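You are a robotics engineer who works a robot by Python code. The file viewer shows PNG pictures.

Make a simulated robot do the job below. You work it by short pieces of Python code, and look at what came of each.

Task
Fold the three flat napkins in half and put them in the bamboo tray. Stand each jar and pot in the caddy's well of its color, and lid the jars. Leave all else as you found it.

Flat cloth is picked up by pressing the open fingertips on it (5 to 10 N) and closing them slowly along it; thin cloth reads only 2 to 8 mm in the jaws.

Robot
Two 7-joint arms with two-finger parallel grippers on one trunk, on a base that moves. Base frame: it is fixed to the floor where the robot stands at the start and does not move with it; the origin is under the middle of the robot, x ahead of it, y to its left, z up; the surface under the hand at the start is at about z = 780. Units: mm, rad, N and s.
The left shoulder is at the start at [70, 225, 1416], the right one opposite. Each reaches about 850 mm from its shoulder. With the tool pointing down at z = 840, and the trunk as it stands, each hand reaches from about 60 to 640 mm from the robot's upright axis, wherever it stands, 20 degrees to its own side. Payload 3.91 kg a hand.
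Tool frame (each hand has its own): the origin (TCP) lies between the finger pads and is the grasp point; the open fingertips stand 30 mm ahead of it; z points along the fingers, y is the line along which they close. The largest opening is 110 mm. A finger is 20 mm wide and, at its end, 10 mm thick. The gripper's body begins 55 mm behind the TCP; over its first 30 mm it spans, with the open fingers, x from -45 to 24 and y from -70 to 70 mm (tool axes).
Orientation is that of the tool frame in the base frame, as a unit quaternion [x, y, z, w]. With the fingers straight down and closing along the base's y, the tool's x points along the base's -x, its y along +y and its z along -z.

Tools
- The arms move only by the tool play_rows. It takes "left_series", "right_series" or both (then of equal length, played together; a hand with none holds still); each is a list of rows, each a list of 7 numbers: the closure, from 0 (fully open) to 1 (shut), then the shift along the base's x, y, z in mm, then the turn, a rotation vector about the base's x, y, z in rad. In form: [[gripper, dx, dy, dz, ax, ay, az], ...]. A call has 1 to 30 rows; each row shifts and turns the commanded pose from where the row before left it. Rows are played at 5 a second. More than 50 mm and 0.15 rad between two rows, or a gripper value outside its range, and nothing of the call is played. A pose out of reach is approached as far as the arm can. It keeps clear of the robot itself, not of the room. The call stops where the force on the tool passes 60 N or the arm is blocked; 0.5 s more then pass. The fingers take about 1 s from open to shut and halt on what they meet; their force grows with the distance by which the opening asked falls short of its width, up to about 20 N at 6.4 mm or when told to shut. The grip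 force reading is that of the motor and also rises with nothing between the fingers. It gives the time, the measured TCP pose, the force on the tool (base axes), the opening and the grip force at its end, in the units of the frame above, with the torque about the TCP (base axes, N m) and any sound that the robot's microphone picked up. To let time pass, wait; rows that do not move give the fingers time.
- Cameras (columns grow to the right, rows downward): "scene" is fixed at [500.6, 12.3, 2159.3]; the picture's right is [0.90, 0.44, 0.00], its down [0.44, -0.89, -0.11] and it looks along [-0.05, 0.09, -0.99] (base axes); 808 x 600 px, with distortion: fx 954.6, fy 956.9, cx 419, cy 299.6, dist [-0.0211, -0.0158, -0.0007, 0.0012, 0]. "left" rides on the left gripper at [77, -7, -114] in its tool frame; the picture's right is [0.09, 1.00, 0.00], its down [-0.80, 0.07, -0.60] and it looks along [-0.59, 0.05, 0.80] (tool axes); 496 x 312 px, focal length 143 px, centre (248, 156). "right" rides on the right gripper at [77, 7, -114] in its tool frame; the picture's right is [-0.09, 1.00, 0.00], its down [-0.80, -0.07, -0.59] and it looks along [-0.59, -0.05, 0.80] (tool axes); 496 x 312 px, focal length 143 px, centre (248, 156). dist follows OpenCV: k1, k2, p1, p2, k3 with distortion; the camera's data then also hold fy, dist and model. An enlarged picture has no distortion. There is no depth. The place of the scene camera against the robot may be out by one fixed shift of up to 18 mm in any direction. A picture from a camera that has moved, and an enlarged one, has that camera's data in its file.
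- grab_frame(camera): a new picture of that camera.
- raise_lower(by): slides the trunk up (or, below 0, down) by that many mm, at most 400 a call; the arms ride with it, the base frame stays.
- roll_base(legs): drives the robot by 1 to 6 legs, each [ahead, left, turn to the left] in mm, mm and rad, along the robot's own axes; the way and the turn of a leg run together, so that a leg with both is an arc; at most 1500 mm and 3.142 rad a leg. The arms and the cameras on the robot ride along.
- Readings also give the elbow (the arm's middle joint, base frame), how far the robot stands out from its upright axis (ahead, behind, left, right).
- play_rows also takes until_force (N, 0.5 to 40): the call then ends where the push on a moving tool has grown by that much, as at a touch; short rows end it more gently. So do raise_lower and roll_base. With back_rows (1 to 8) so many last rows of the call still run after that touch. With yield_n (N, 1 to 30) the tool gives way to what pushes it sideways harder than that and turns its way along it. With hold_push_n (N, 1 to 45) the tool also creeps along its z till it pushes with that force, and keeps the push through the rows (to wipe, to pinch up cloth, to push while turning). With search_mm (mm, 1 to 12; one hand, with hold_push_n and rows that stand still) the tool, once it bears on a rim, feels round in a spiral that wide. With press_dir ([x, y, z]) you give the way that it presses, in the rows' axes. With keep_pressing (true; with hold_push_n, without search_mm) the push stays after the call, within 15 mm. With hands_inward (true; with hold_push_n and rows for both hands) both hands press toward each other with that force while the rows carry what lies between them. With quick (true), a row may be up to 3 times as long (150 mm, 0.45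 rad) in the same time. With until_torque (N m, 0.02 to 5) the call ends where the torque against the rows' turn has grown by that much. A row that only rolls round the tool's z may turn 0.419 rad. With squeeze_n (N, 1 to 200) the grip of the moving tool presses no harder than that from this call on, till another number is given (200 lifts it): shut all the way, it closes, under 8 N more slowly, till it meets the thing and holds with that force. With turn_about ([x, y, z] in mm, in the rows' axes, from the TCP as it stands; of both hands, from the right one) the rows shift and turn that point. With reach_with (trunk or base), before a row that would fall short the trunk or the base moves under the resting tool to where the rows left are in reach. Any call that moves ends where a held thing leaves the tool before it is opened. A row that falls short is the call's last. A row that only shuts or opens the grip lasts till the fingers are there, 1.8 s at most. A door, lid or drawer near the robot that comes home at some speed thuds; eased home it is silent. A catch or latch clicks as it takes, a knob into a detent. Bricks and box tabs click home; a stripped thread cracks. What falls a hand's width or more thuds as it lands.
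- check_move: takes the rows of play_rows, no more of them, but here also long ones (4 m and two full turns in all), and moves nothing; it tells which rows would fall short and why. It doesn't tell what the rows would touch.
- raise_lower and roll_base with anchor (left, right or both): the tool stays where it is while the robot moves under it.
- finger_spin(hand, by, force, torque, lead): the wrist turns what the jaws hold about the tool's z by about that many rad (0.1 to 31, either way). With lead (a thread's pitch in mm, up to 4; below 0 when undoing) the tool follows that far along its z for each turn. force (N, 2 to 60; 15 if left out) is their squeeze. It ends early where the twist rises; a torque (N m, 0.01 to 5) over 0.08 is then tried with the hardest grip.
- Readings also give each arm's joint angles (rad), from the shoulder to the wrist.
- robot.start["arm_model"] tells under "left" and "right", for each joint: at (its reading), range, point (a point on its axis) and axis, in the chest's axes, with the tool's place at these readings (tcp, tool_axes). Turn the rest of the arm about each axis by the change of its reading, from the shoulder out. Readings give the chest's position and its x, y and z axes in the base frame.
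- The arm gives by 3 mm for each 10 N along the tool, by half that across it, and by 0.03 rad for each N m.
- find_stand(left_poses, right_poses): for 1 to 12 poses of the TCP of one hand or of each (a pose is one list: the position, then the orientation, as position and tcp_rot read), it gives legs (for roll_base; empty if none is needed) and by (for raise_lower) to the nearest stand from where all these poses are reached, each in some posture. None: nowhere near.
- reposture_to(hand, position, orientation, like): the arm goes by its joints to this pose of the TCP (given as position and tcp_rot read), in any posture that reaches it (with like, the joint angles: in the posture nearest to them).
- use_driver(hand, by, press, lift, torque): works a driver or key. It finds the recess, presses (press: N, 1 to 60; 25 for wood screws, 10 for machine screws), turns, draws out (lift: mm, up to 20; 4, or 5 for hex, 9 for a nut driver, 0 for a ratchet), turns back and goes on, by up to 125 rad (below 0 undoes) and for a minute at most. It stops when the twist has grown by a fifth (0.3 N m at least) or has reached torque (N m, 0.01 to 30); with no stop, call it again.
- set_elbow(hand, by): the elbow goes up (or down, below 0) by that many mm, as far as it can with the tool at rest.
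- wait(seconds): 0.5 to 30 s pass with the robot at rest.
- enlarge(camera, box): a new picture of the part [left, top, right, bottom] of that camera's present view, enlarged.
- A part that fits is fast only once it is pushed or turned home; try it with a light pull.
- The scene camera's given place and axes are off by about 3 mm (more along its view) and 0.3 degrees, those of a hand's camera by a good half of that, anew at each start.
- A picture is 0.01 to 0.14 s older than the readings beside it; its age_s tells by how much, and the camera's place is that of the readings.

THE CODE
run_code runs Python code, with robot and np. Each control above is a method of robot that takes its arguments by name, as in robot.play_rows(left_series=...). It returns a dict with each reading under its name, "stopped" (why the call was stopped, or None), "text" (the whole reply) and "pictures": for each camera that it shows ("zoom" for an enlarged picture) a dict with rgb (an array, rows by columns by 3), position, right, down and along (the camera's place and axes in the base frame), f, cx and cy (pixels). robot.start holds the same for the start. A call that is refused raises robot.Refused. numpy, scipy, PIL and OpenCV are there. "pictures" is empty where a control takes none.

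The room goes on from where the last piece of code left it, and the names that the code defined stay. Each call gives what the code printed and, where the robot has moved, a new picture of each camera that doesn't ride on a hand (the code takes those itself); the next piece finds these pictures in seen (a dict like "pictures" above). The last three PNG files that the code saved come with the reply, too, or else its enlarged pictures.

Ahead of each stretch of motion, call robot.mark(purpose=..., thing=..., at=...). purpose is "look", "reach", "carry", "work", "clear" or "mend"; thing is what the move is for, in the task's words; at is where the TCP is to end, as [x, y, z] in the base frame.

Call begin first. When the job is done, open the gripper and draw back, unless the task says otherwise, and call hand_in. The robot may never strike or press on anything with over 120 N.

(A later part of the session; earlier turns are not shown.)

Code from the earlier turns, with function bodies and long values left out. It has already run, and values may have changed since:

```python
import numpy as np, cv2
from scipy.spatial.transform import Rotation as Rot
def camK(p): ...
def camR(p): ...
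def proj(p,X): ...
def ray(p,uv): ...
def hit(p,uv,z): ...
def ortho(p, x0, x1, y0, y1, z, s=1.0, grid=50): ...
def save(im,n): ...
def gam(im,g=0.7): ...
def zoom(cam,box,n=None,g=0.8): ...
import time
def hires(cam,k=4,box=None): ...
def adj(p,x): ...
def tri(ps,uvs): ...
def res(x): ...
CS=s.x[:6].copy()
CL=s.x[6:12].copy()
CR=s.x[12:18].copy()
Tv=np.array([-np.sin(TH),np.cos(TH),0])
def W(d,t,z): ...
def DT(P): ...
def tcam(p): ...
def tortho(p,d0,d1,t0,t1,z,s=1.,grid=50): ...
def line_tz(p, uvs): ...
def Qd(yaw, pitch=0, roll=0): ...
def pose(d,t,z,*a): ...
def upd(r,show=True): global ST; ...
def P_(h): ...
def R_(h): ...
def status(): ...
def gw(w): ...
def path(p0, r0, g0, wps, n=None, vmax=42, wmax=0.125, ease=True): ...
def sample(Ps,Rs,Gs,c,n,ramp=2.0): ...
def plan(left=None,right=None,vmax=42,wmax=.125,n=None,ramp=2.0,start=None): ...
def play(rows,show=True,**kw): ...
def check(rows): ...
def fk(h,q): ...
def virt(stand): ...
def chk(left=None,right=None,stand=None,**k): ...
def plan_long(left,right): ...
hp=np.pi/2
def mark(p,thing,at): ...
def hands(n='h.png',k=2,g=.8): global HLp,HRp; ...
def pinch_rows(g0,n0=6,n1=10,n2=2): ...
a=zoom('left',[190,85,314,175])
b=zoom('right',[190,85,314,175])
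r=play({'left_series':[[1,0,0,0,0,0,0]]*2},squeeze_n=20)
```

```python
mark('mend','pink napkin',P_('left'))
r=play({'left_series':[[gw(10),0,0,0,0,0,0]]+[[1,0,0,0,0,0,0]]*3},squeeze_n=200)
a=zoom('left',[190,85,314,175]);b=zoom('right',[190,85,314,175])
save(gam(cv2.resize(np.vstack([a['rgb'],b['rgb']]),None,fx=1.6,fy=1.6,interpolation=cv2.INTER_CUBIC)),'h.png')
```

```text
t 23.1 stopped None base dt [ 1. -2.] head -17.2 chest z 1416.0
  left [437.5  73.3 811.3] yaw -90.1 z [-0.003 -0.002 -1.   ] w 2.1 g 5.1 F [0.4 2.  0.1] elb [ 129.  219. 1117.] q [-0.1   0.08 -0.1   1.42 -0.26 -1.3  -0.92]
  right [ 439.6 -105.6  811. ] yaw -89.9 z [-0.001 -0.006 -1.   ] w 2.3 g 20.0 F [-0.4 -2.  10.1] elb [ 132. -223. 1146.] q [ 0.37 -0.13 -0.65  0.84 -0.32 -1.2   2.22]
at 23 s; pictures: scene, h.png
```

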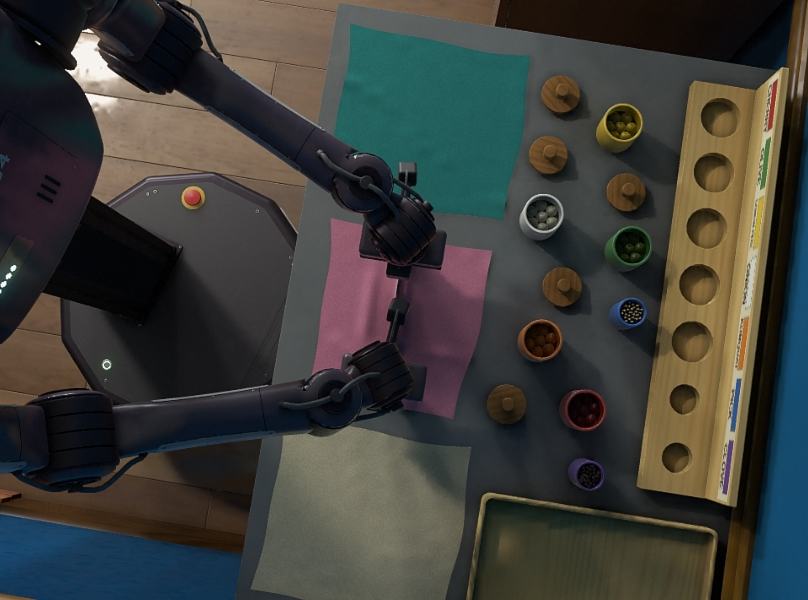

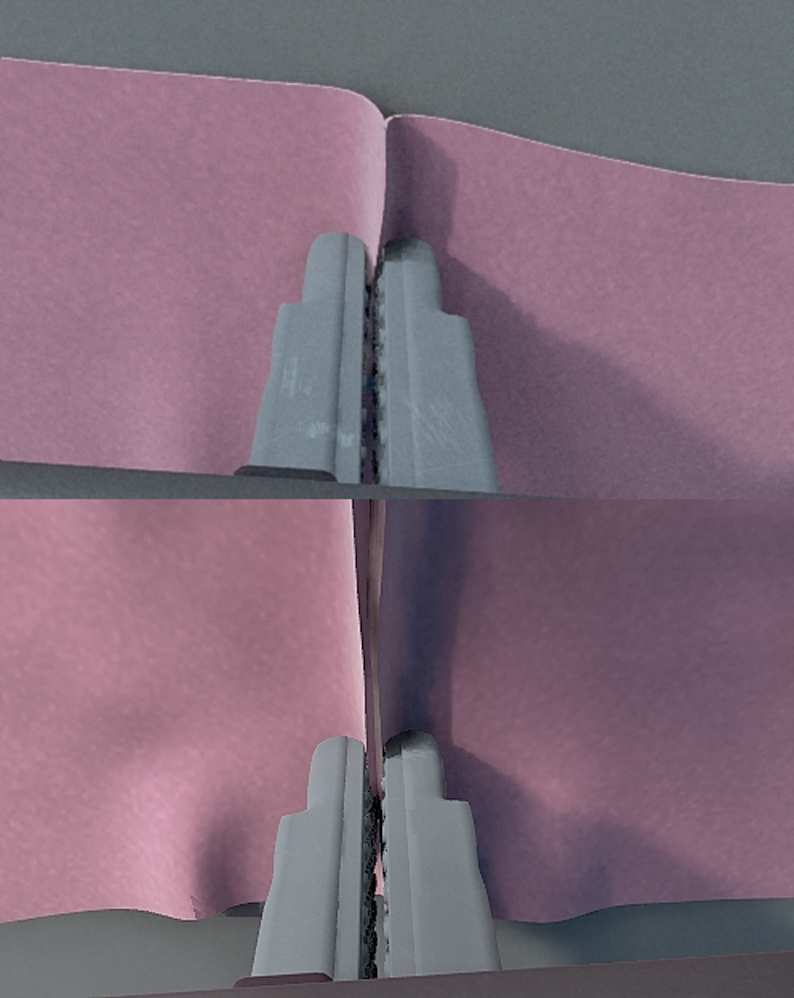

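```python
tl,tr=73.5,-105.5
rows=plan(left=[(W(445,tl,870),Qd(-hp),1),(W(475,tl,932),Qd(-hp),1)],right=[(W(445,tr,870),Qd(-hp),1),(W(475,tr,932),Qd(-hp),1)],vmax=18,ramp=3)
print(len(rows['left_series']),check(rows))
mark('work','pink napkin',W(475,tr,932))
r=play(rows);hands()
```

```text
9 every row is in reach
t 25.9 stopped None base dt [ 1. -2.] head -17.2 chest z 1415.3
  left [476.3  74.1 929.3] yaw -90.1 z [ 0.001 -0.002 -1.   ] w 2.1 g 5.4 F [-0.   0.9  0.6] elb [ 134.  187. 1115.] q [-0.06 -0.03  0.05  1.7  -0.35 -1.64 -0.97]
  right [ 474.7 -105.3  929.1] yaw -89.9 z [-0.002  0.006 -1.   ] w 2.3 g 19.8 F [ 0.4 -1.6 -0.2] elb [ 155. -221. 1158.] q [ 0.45 -0.17 -0.45  1.05 -0.89 -1.5   2.63]
at 27 s; pictures: scene, h.png
```

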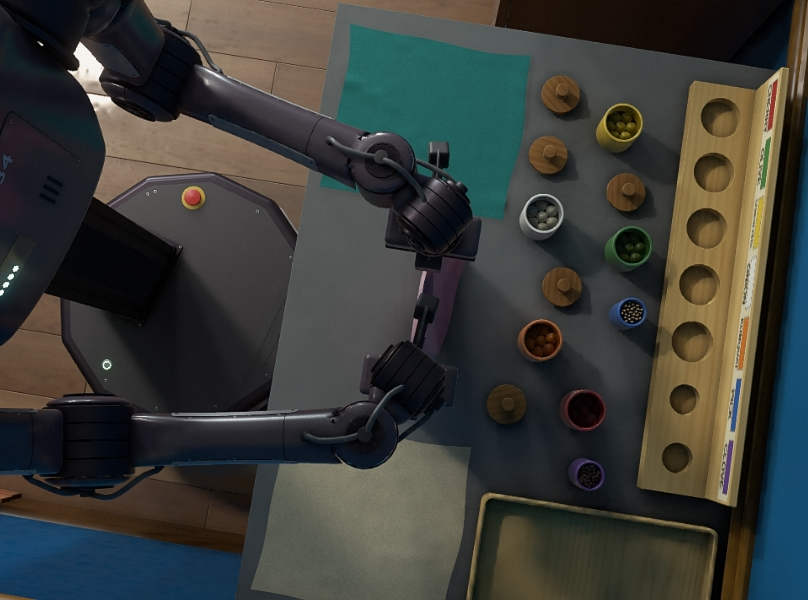

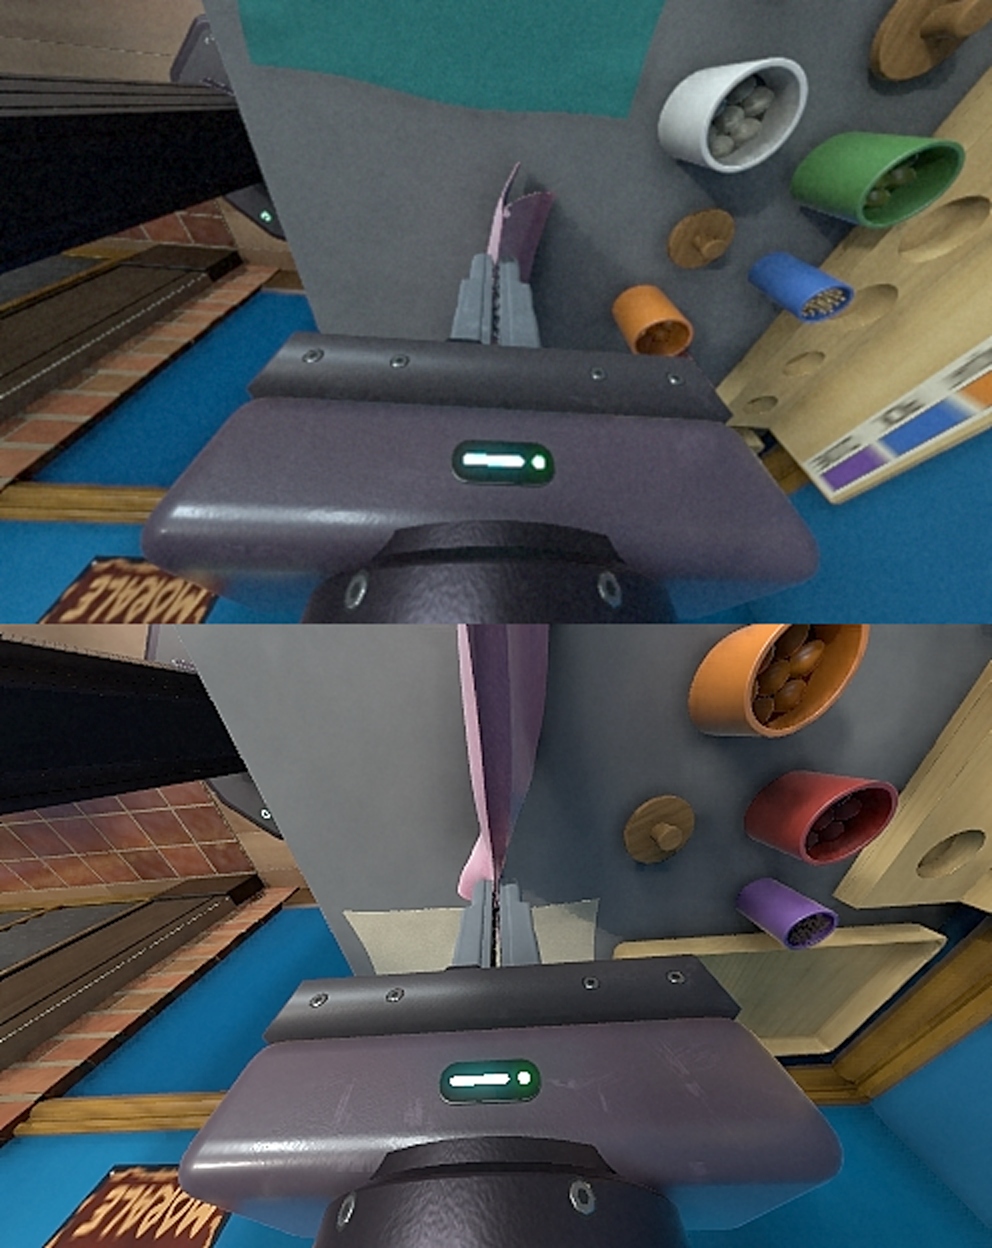

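```python
a=zoom('left',[190,65,314,145]);b=zoom('right',[170,60,330,160])
save(gam(cv2.resize(np.vstack([a['rgb'],b['rgb']]),None,fx=1.6,fy=1.6,interpolation=cv2.INTER_CUBIC)),'h.png')
z=zoom('scene',[360,230,520,400],'a.png')
```

```text
at 27 s; pictures: h.png, a.png
```

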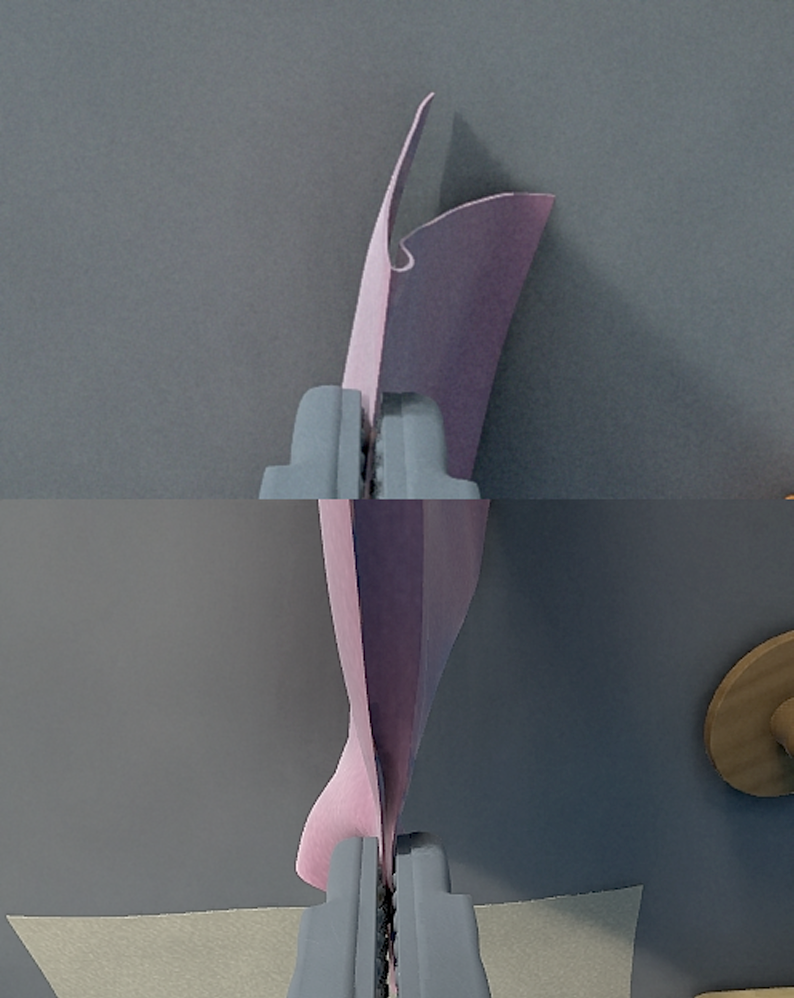

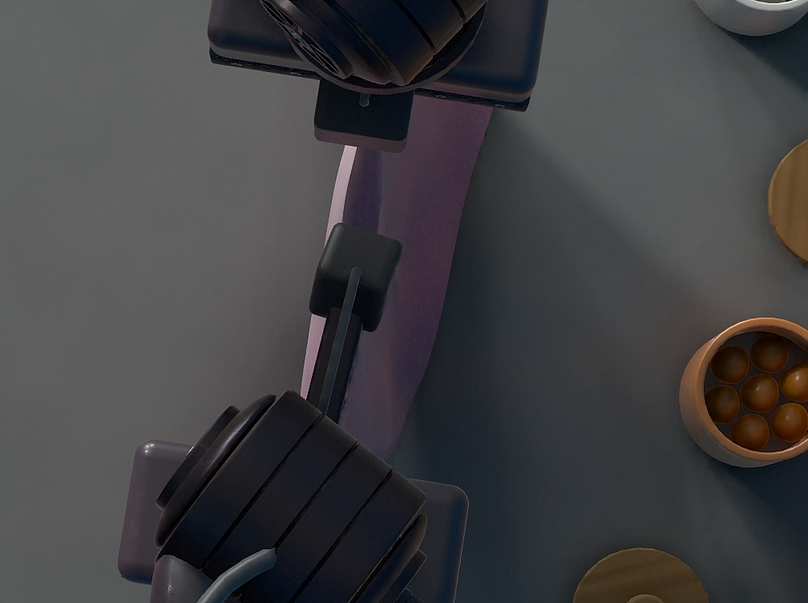

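```python
def lean(a,y): return Rot.from_rotvec(-Tv*a)*Qd(y)     # fingers point forward by a
def tip(d,t,z,r): return W(d,t,z)-r.apply([0,0,30.])
def tw(d,t,z,a,y,g): r=lean(a,y);return (tip(d,t,z,r),r,g)
def lay(t,y=-hp): return [tw(440,t,886,.15,y,1),tw(400,t,850,.35,y,1),tw(372,t,799,.5,y,1)]
rows=plan(left=lay(tl),right=lay(tr),vmax=13,ramp=3)
print(len(rows['left_series']),check(rows))
chk(lay(tl)+[tw(350,tl,835,.5,-hp,.7),tw(275,tl,875,.5,-hp,.7)],lay(tr)+[tw(350,tr,835,.5,-hp,.7),tw(300,tr,875,.5,-hp,.7)])
mark('work','pink napkin',lay(tr)[-1][0])
r=play(rows);hands()
```

```text
15 every row is in reach
9 every row is in reach
t 30.7 stopped None base dt [ 1. -2.] head -17.2 chest z 1416.1
  left [357.8  72.9 824.9] yaw -89.8 z [ 0.481  0.002 -0.877] w 2.1 g 5.2 F [-1.   1.5 -0.3] elb [ 146.  356. 1163.] q [-0.18  0.61 -1.    1.7   0.58 -0.92 -0.66]
  right [ 357.3 -106.7  825.1] yaw -90.4 z [ 0.48  -0.006 -0.877] w 2.3 g 20.1 F [1.9 0.4 0.2] elb [  51. -352. 1144.] q [ 0.28  0.39 -1.36  1.48  0.16 -0.91  2.55]
at 31 s; pictures: scene, h.png
```

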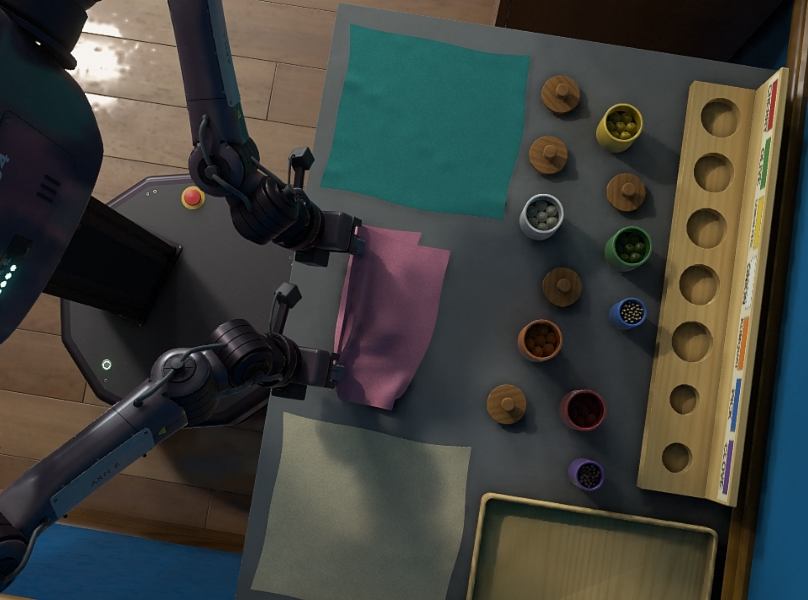

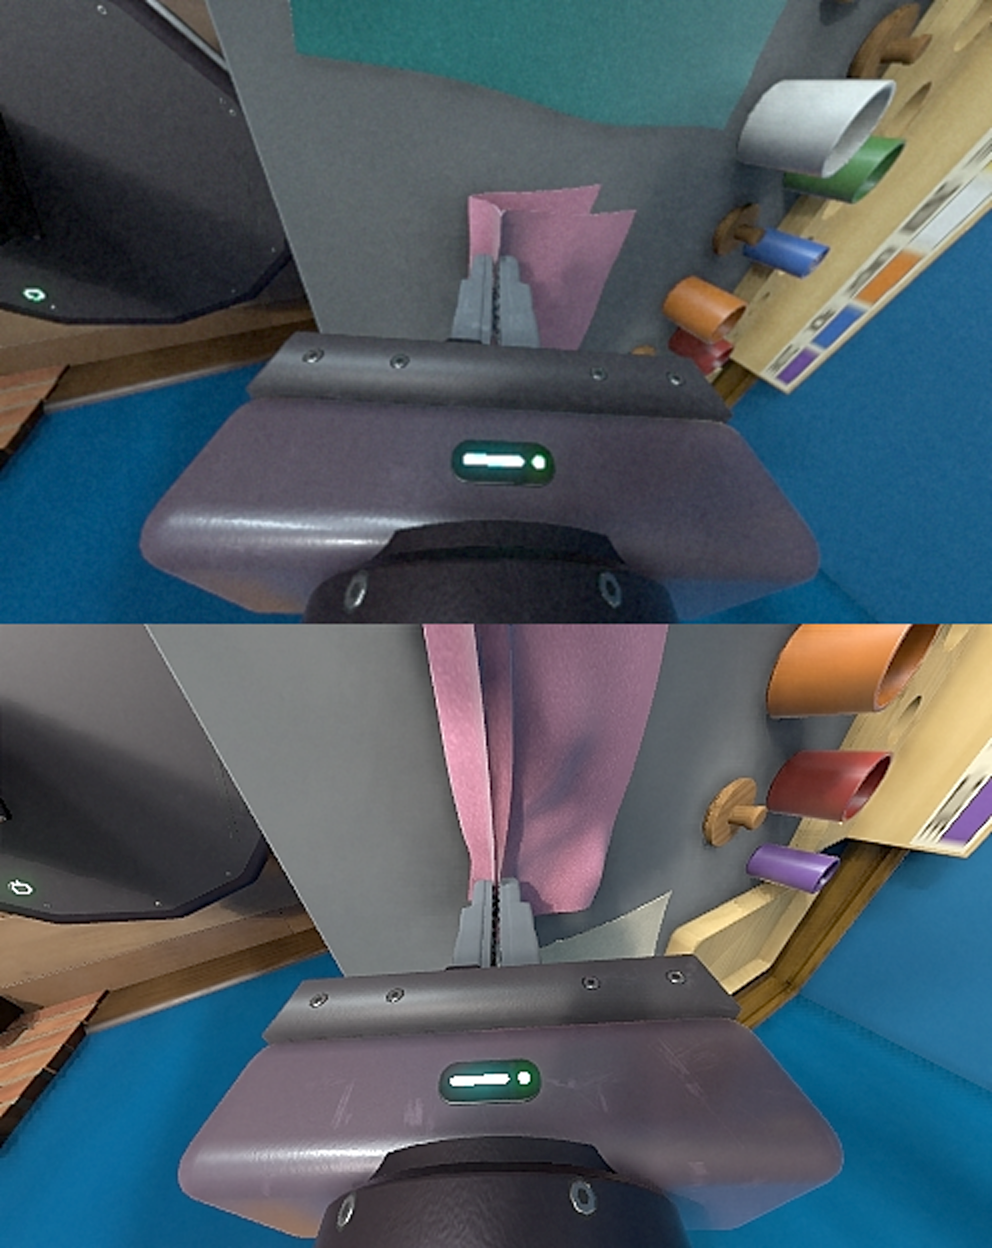

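```python
def topview(d0,d1,t0,t1,z=783,s=2.5,n='a.png',g=.8,grid=25):
    S=adj(robot.start['pictures']['scene'],CS)
    uv=proj(S,[W(d,t,z) for d in(d0,d1) for t in(t0,t1)])
    box=[max(0,uv[:,0].min()),max(0,uv[:,1].min()),min(808,uv[:,0].max()),min(600,uv[:,1].max())]
    p=adj(robot.enlarge(camera='scene',box=[int(b) for b in box])['pictures']['zoom'],CS)
    save(gam(tortho(p,d0,d1,t0,t1,z,s,grid),g),n);return p
p=topview(320,540,-180,150,s=3)
a=zoom('left',[215,75,339,153]);b=zoom('right',[205,85,329,163])
save(gam(cv2.resize(np.vstack([a['rgb'],b['rgb']]),None,fx=1.8,fy=1.8,interpolation=cv2.INTER_CUBIC)),'h.png')
```

```text
at 31 s; pictures: a.png, h.png
```

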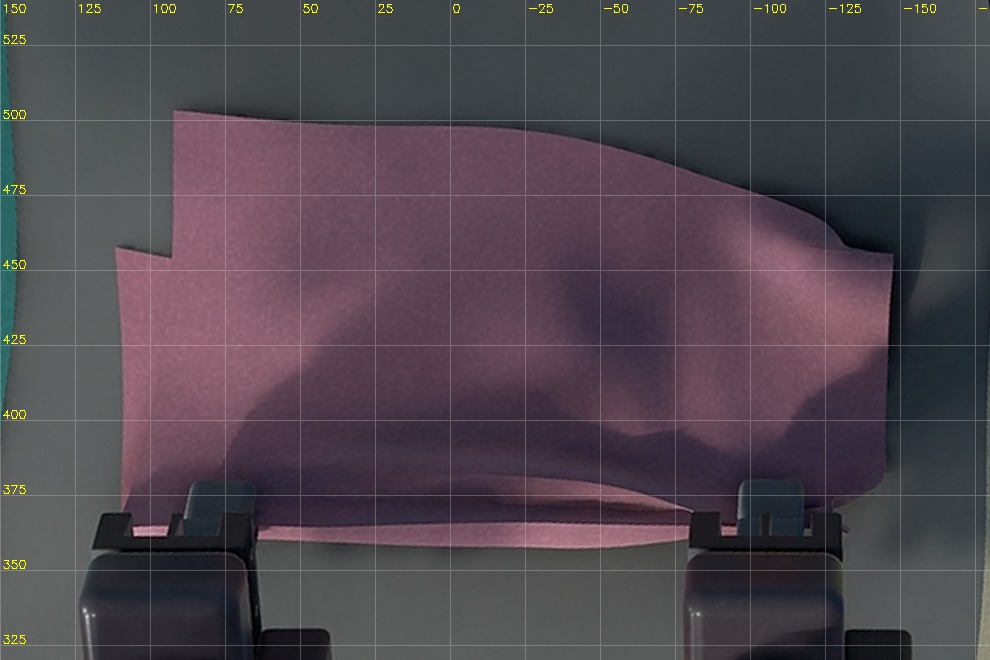

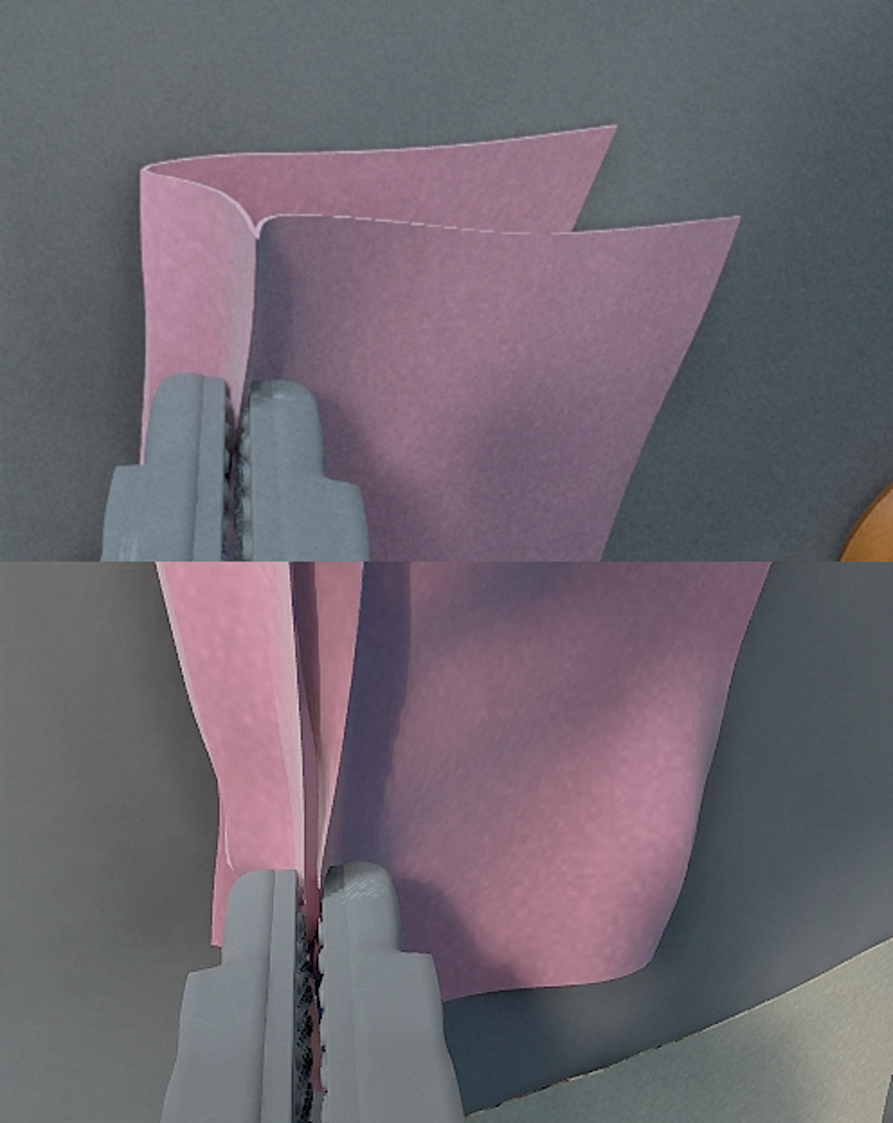

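```python
def up(t,y=-hp): return [tw(420,t,870,.3,y,1),tw(490,t,925,.1,y,1),tw(545,t,935,0,y,1)]
rows=plan(left=up(tl),right=up(tr),vmax=22,ramp=3)
print(len(rows['left_series']),check(rows))
mark('mend','pink napkin',up(tr)[-1][0])
r=play(rows);time.sleep(1.5);hands()
a=zoom('left',[190,65,314,145]);b=zoom('right',[170,60,330,160])
save(gam(cv2.resize(np.vstack([a['rgb'],b['rgb']]),None,fx=1.6,fy=1.6,interpolation=cv2.INTER_CUBIC)),'a.png')
```

```text
13 every row is in reach
t 34.4 stopped None base dt [ 1. -2.] head -17.2 chest z 1416.4
  left [544.9  73.7 965.4] yaw -89.9 z [-0.002 -0.001 -1.   ] w 2.1 g 5.5 F [-0.3  0.8 -0.7] elb [ 198.  164. 1125.] q [ 0.17 -0.04  0.13  1.55 -0.42 -1.73 -0.98]
  right [ 545.9 -105.2  964.9] yaw -89.9 z [ 0.004 -0.002 -1.   ] w 2.3 g 19.7 F [0.2 0.  0.7] elb [ 226. -217. 1219.] q [ 0.75 -0.26 -0.45  0.69 -0.86 -1.4   2.62]
at 35 s; pictures: scene, h.png, a.png
```

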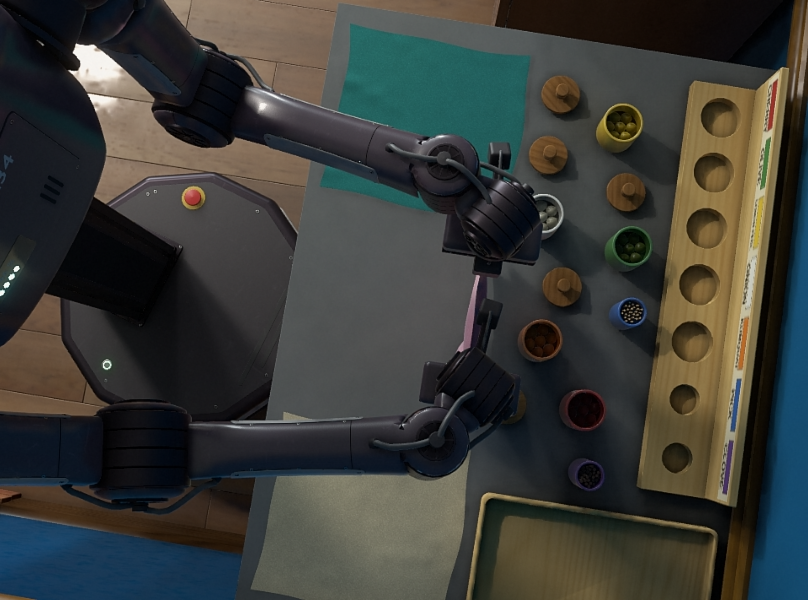

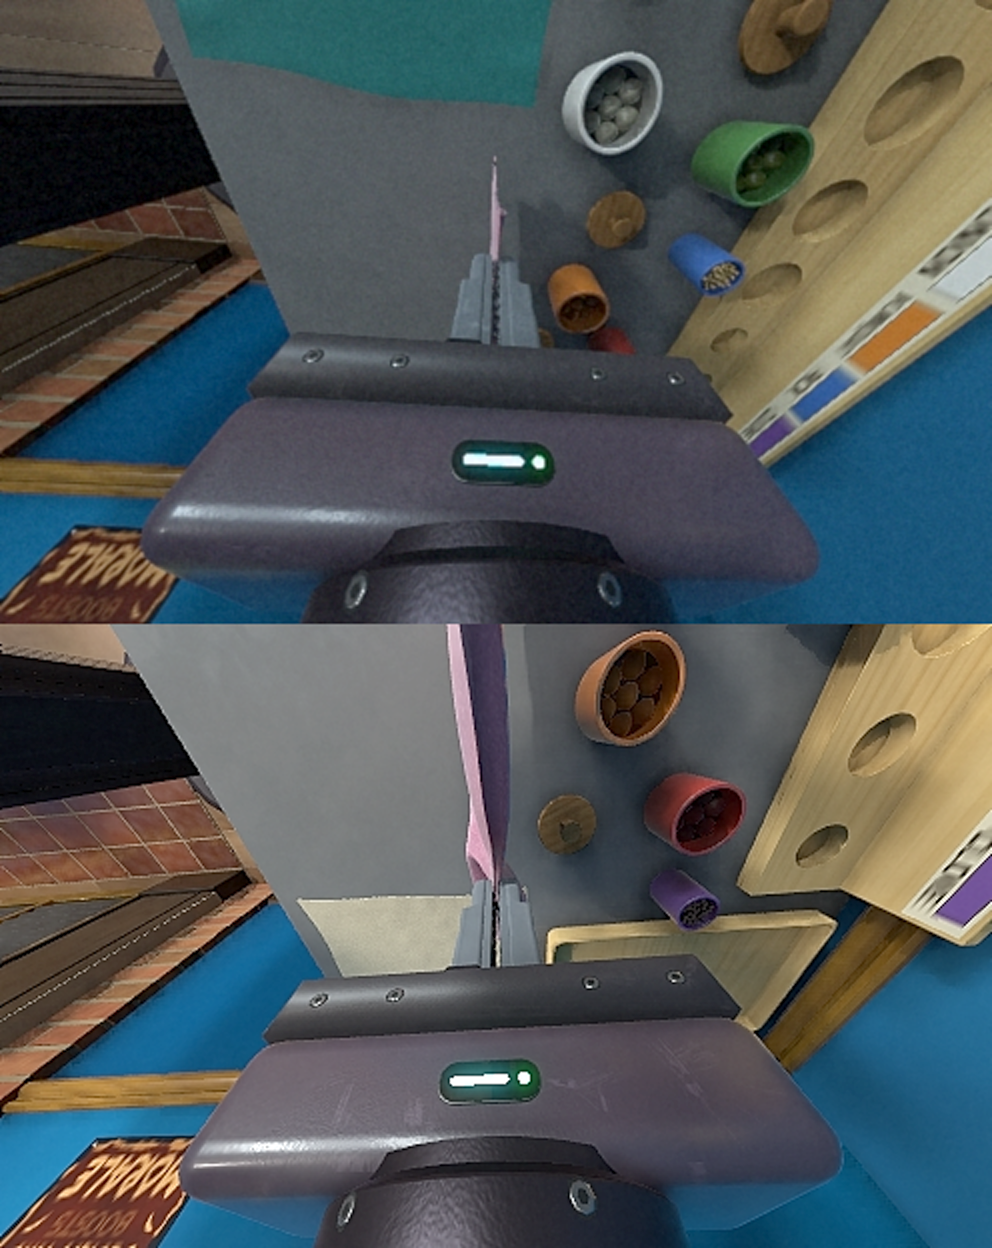

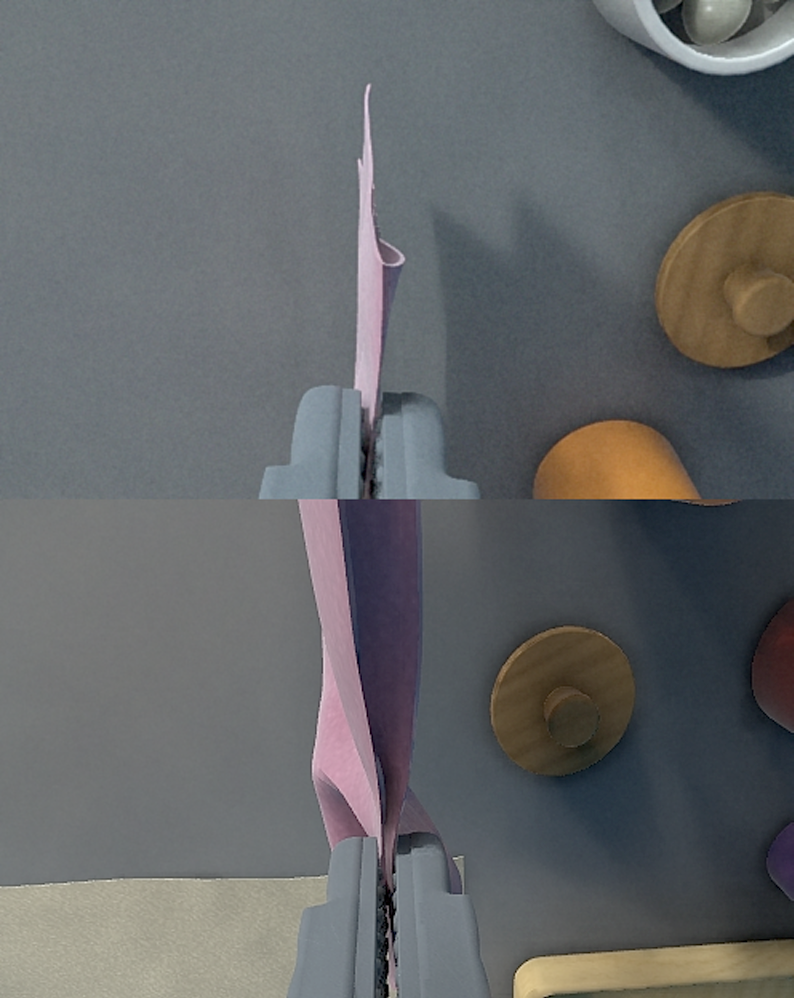

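```python
def lay(t,y=-hp): return [tw(530,t,915,0.05,y,1),tw(465,t,899,.2,y,1),tw(410,t,865,.42,y,1),tw(380,t,815,.62,y,1),tw(358,t,796,.68,y,1)]
rows=plan(left=lay(tl),right=lay(tr),vmax=15,ramp=3)
print(len(rows['left_series']),check(rows))
mark('work','pink napkin',lay(tr)[-1][0])
r=play(rows)
p=topview(320,540,-180,150,s=3)
a=zoom('left',[215,75,339,153]);b=zoom('right',[205,85,329,163])
save(gam(cv2.resize(np.vstack([a['rgb'],b['rgb']]),None,fx=1.8,fy=1.8,interpolation=cv2.INTER_CUBIC)),'b.png');hands()
```

```text
20 every row is in reach
t 39.3 stopped None base dt [ 1. -2.] head -17.2 chest z 1415.4
  left [339.3  73.5 818.9] yaw -90.2 z [ 0.631 -0.001 -0.776] w 2.1 g 5.1 F [-0.1  2.2 -0.1] elb [ 167.  344. 1157.] q [-0.07  0.6  -1.32  1.59  0.96 -0.8  -0.69]
  right [ 337.9 -105.2  819.4] yaw -90.2 z [ 0.628  0.003 -0.778] w 2.3 g 19.5 F [ 2.2  1.2 -0.3] elb [  53. -362. 1147.] q [ 0.32  0.42 -1.62  1.46  0.52 -0.78  2.5 ]
at 39 s; pictures: scene, a.png, b.png, h.png
```

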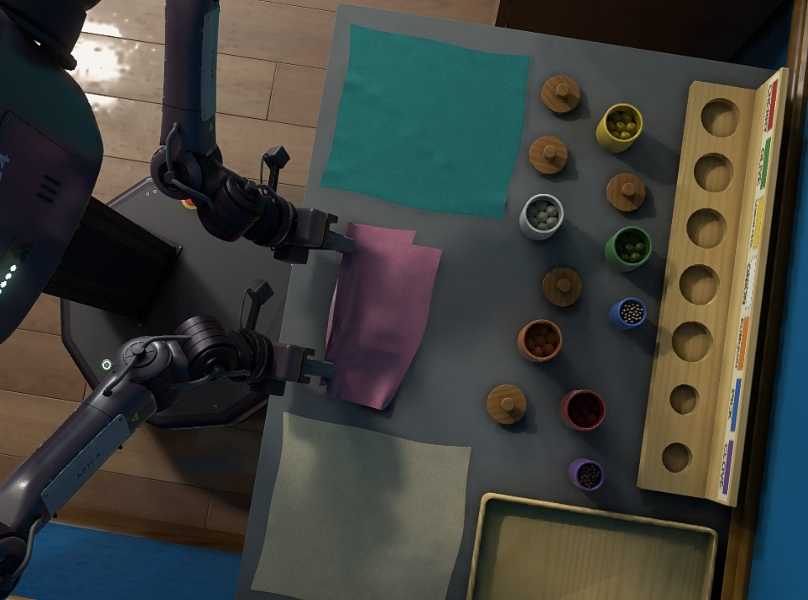

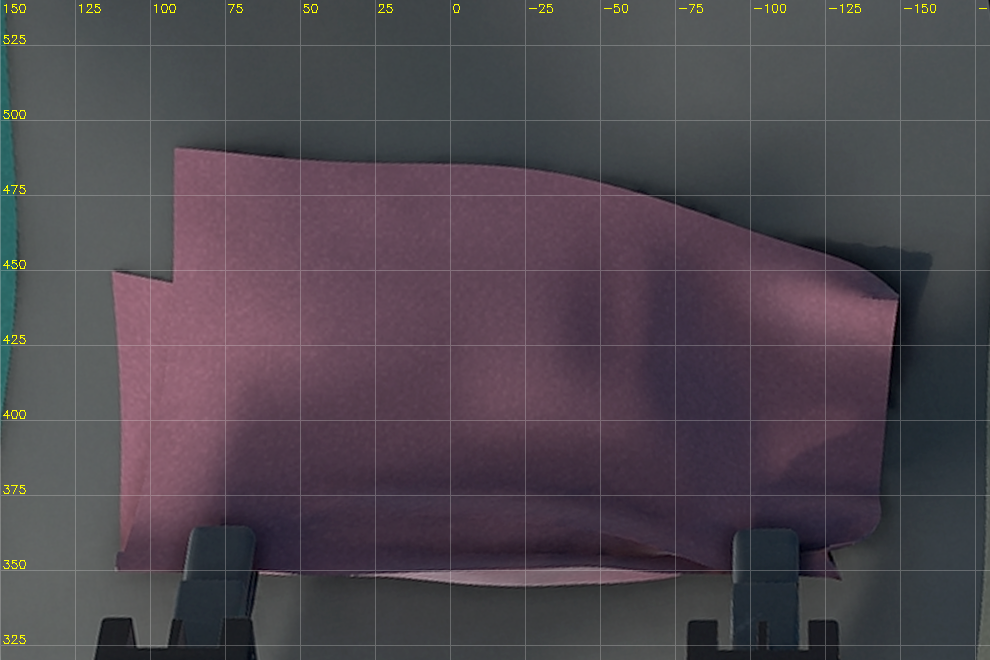

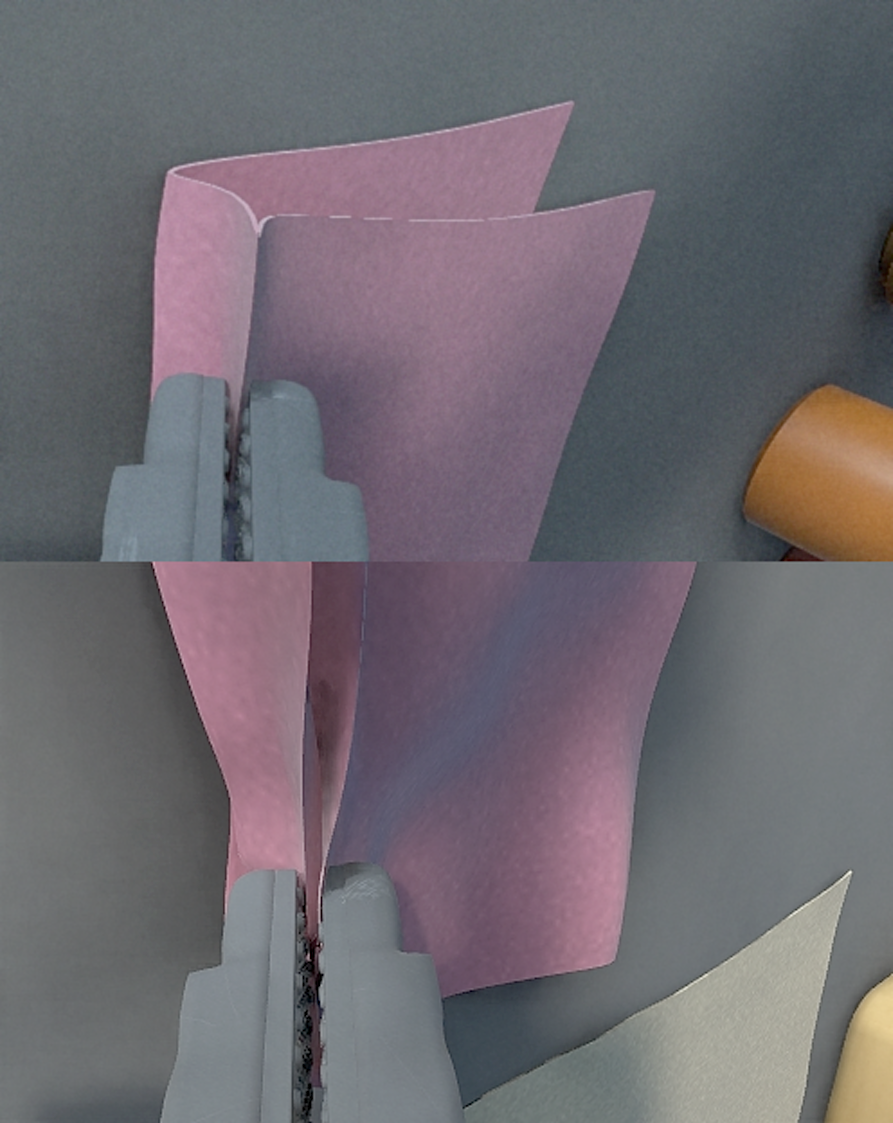

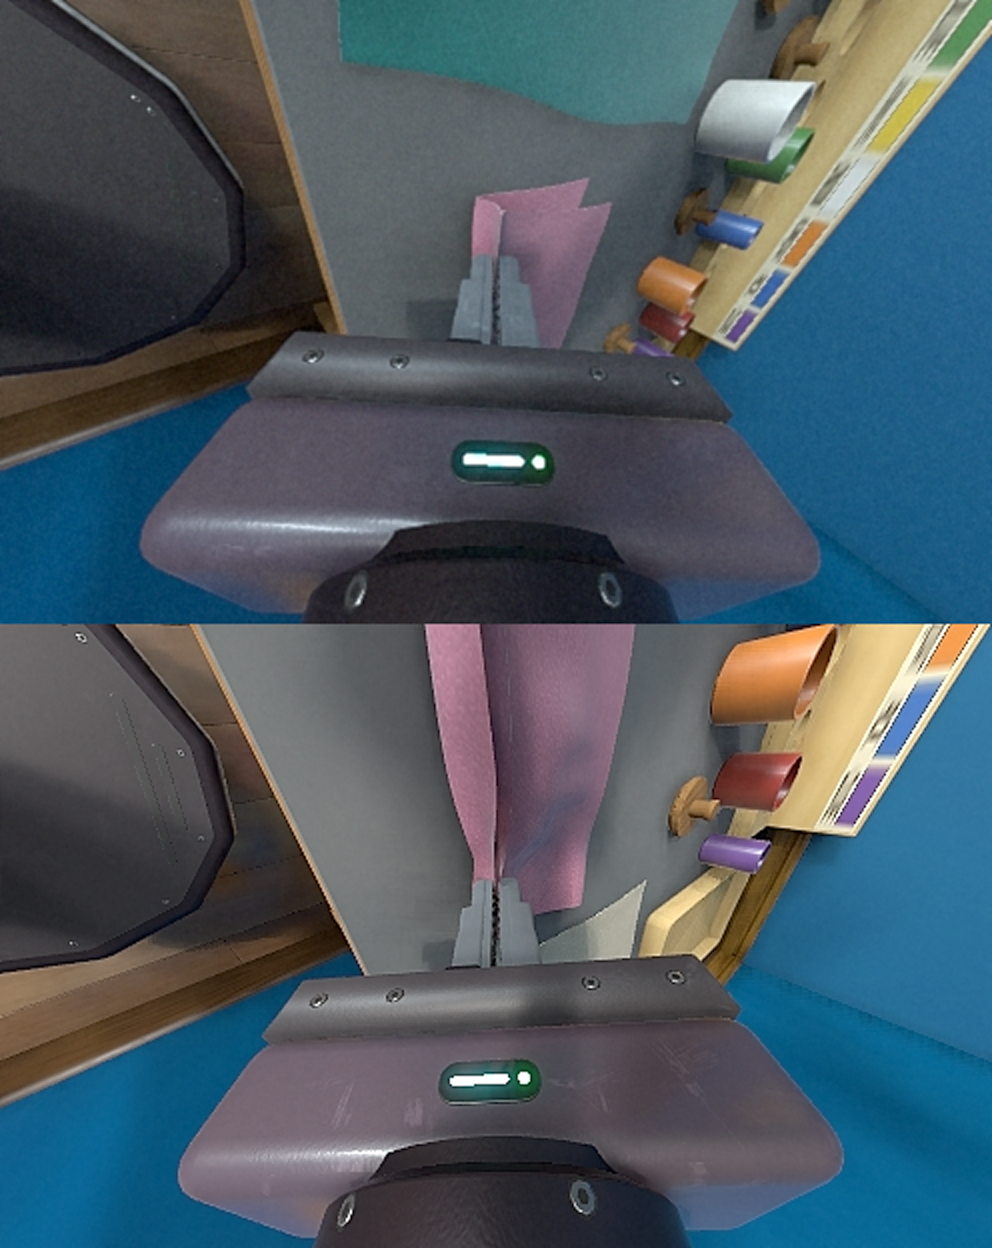

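```python
rows=plan(left=[tw(355,tl,800,.68,-hp,gw(24)),tw(348,tl,808,.68,-hp,gw(30)),tw(300,tl+20,870,.68,-hp,gw(30))],
          right=[tw(355,tr,800,.68,-hp,gw(24)),tw(348,tr,808,.68,-hp,gw(30)),tw(315,tr-20,865,.45,-hp,gw(30))],vmax=14,ramp=2)
pre={k:[[gw(18),0,0,1.5,0,0,0]]*1+[[gw(18),0,0,0,0,0,0]]*2 for k in rows}
rows={k:pre[k]+[[min(r_[0],gw(18))]+r_[1:] for r_ in v] for k,v in rows.items()}
print(len(rows['left_series']),check(rows))
mark('clear','pink napkin',tw(315,tr-20,865,.45,-hp,0)[0])
r=play(rows)
p=topview(300,540,-180,150,s=3);hands()
```

```text
12 every row is in reach
t 42.9 stopped None base dt [ 1. -2.] head -17.2 chest z 1416.1
  left [281.   93.5 894.6] yaw -90.1 z [ 0.628 -0.001 -0.778] w 30.1 g 0.0 F [-0.5  1.8 -0.8] elb [ 135.  376. 1177.] q [-0.23  0.68 -1.35  1.91  1.31 -0.78 -1.03]
  right [ 301.6 -124.9  893.4] yaw -89.7 z [ 0.435  0.003 -0.9  ] w 30.4 g 0.0 F [ 1.4 -0.6  0. ] elb [  10. -402. 1166.] q [ 0.21  0.61 -1.33  1.87  0.12 -1.1   2.55]
at 43 s; pictures: scene, a.png, h.png
```

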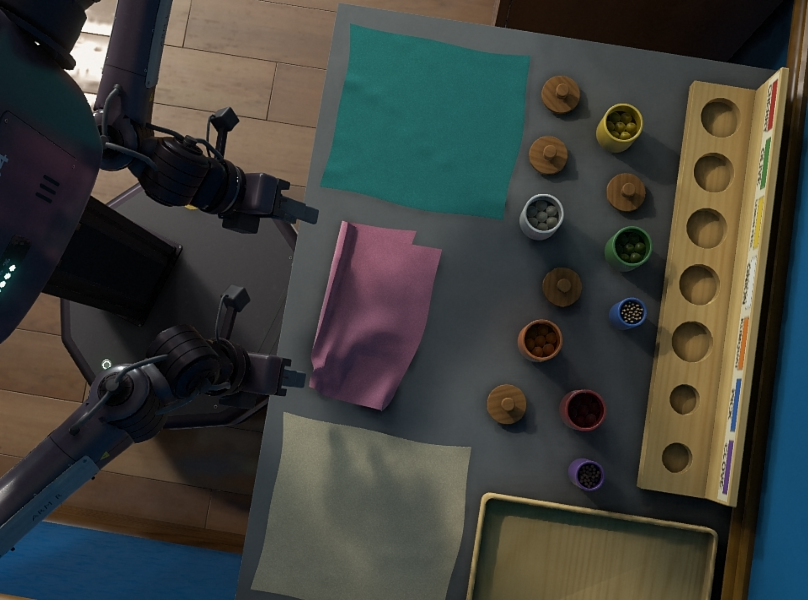

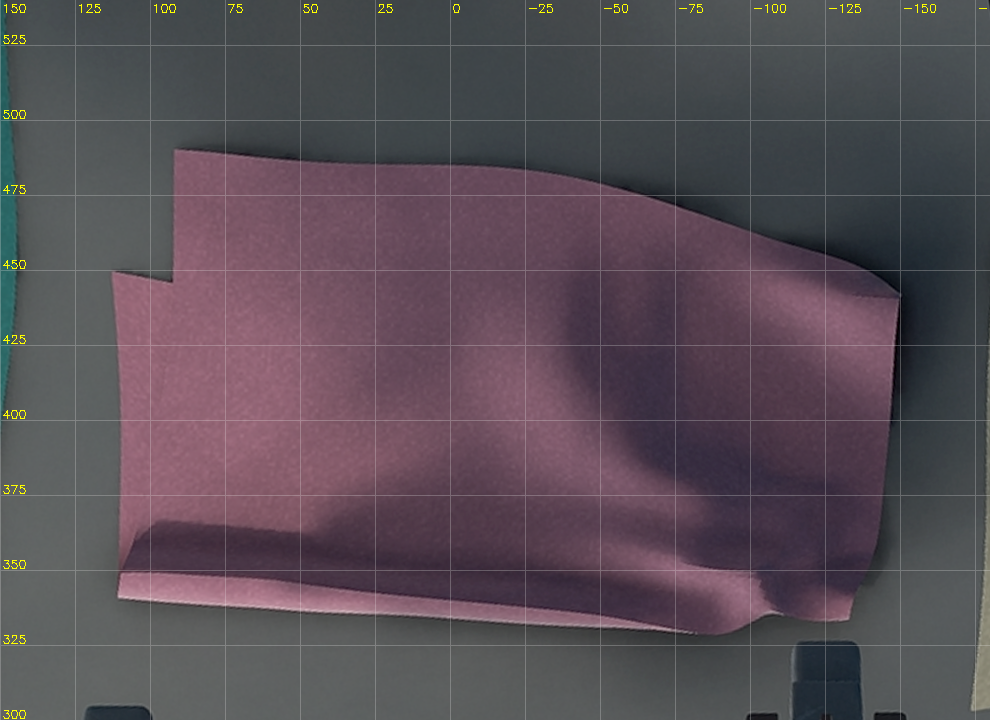

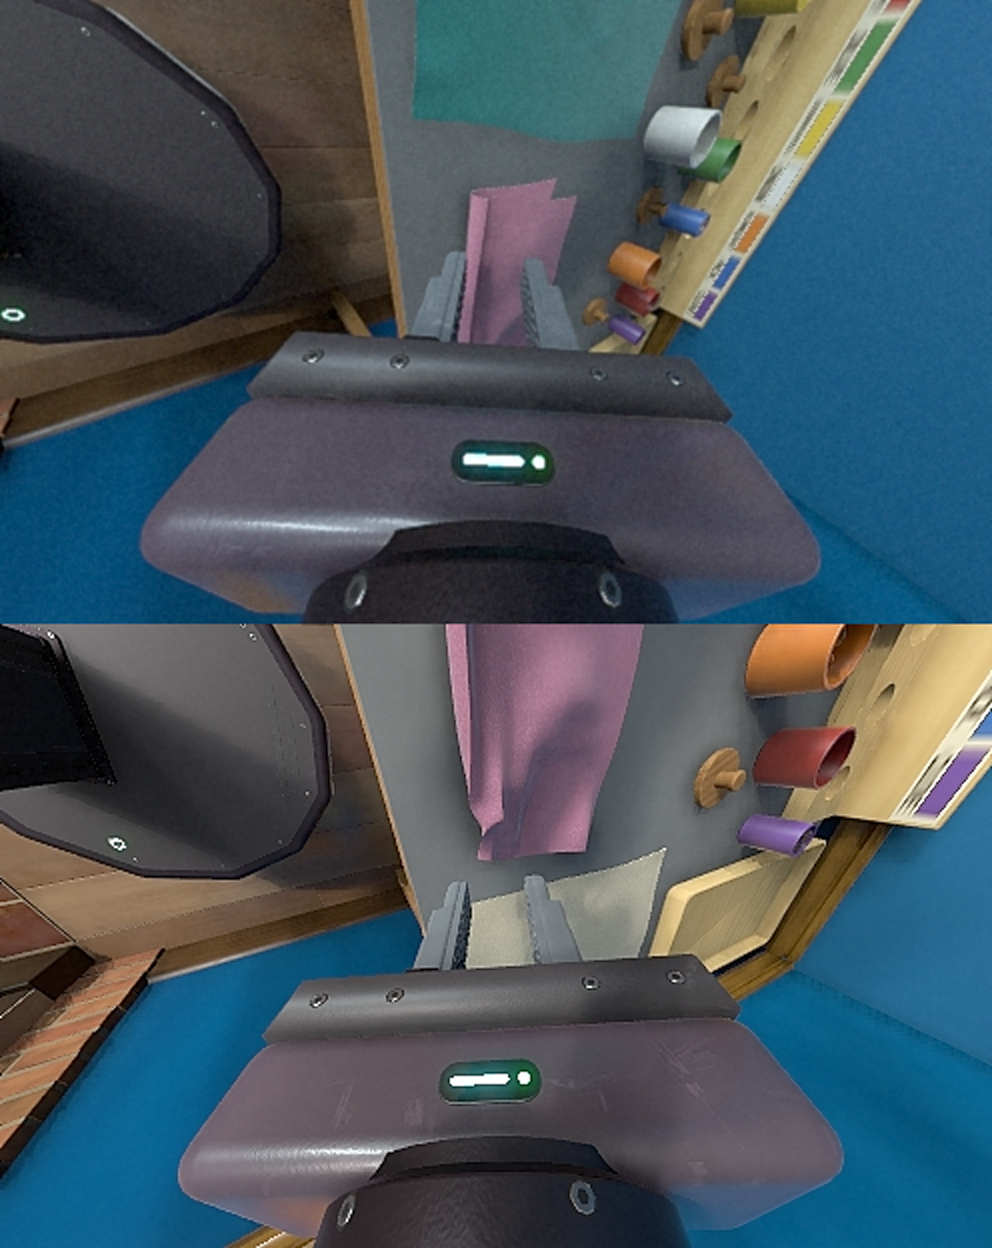

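```python
H1=adj(hires('right',4,[215,20,339,130]),CR);H2=adj(hires('left',5,[215,80,314,175]),CL)
save(gam(np.hstack([cv2.resize(x['rgb'],(int(x['rgb'].shape[1]*900/x['rgb'].shape[0]),900),interpolation=cv2.INTER_CUBIC) for x in(H1,H2)])),'a.png')
save(np.hstack([gam(tortho(x,-500,700,-700,700,0,.6,100),.5) for x in(HLp,HRp)]),'b.png')
z=zoom('scene',[295,320,425,420],'c.png',.7)
```

```text
at 43 s; pictures: a.png, b.png, c.png
```

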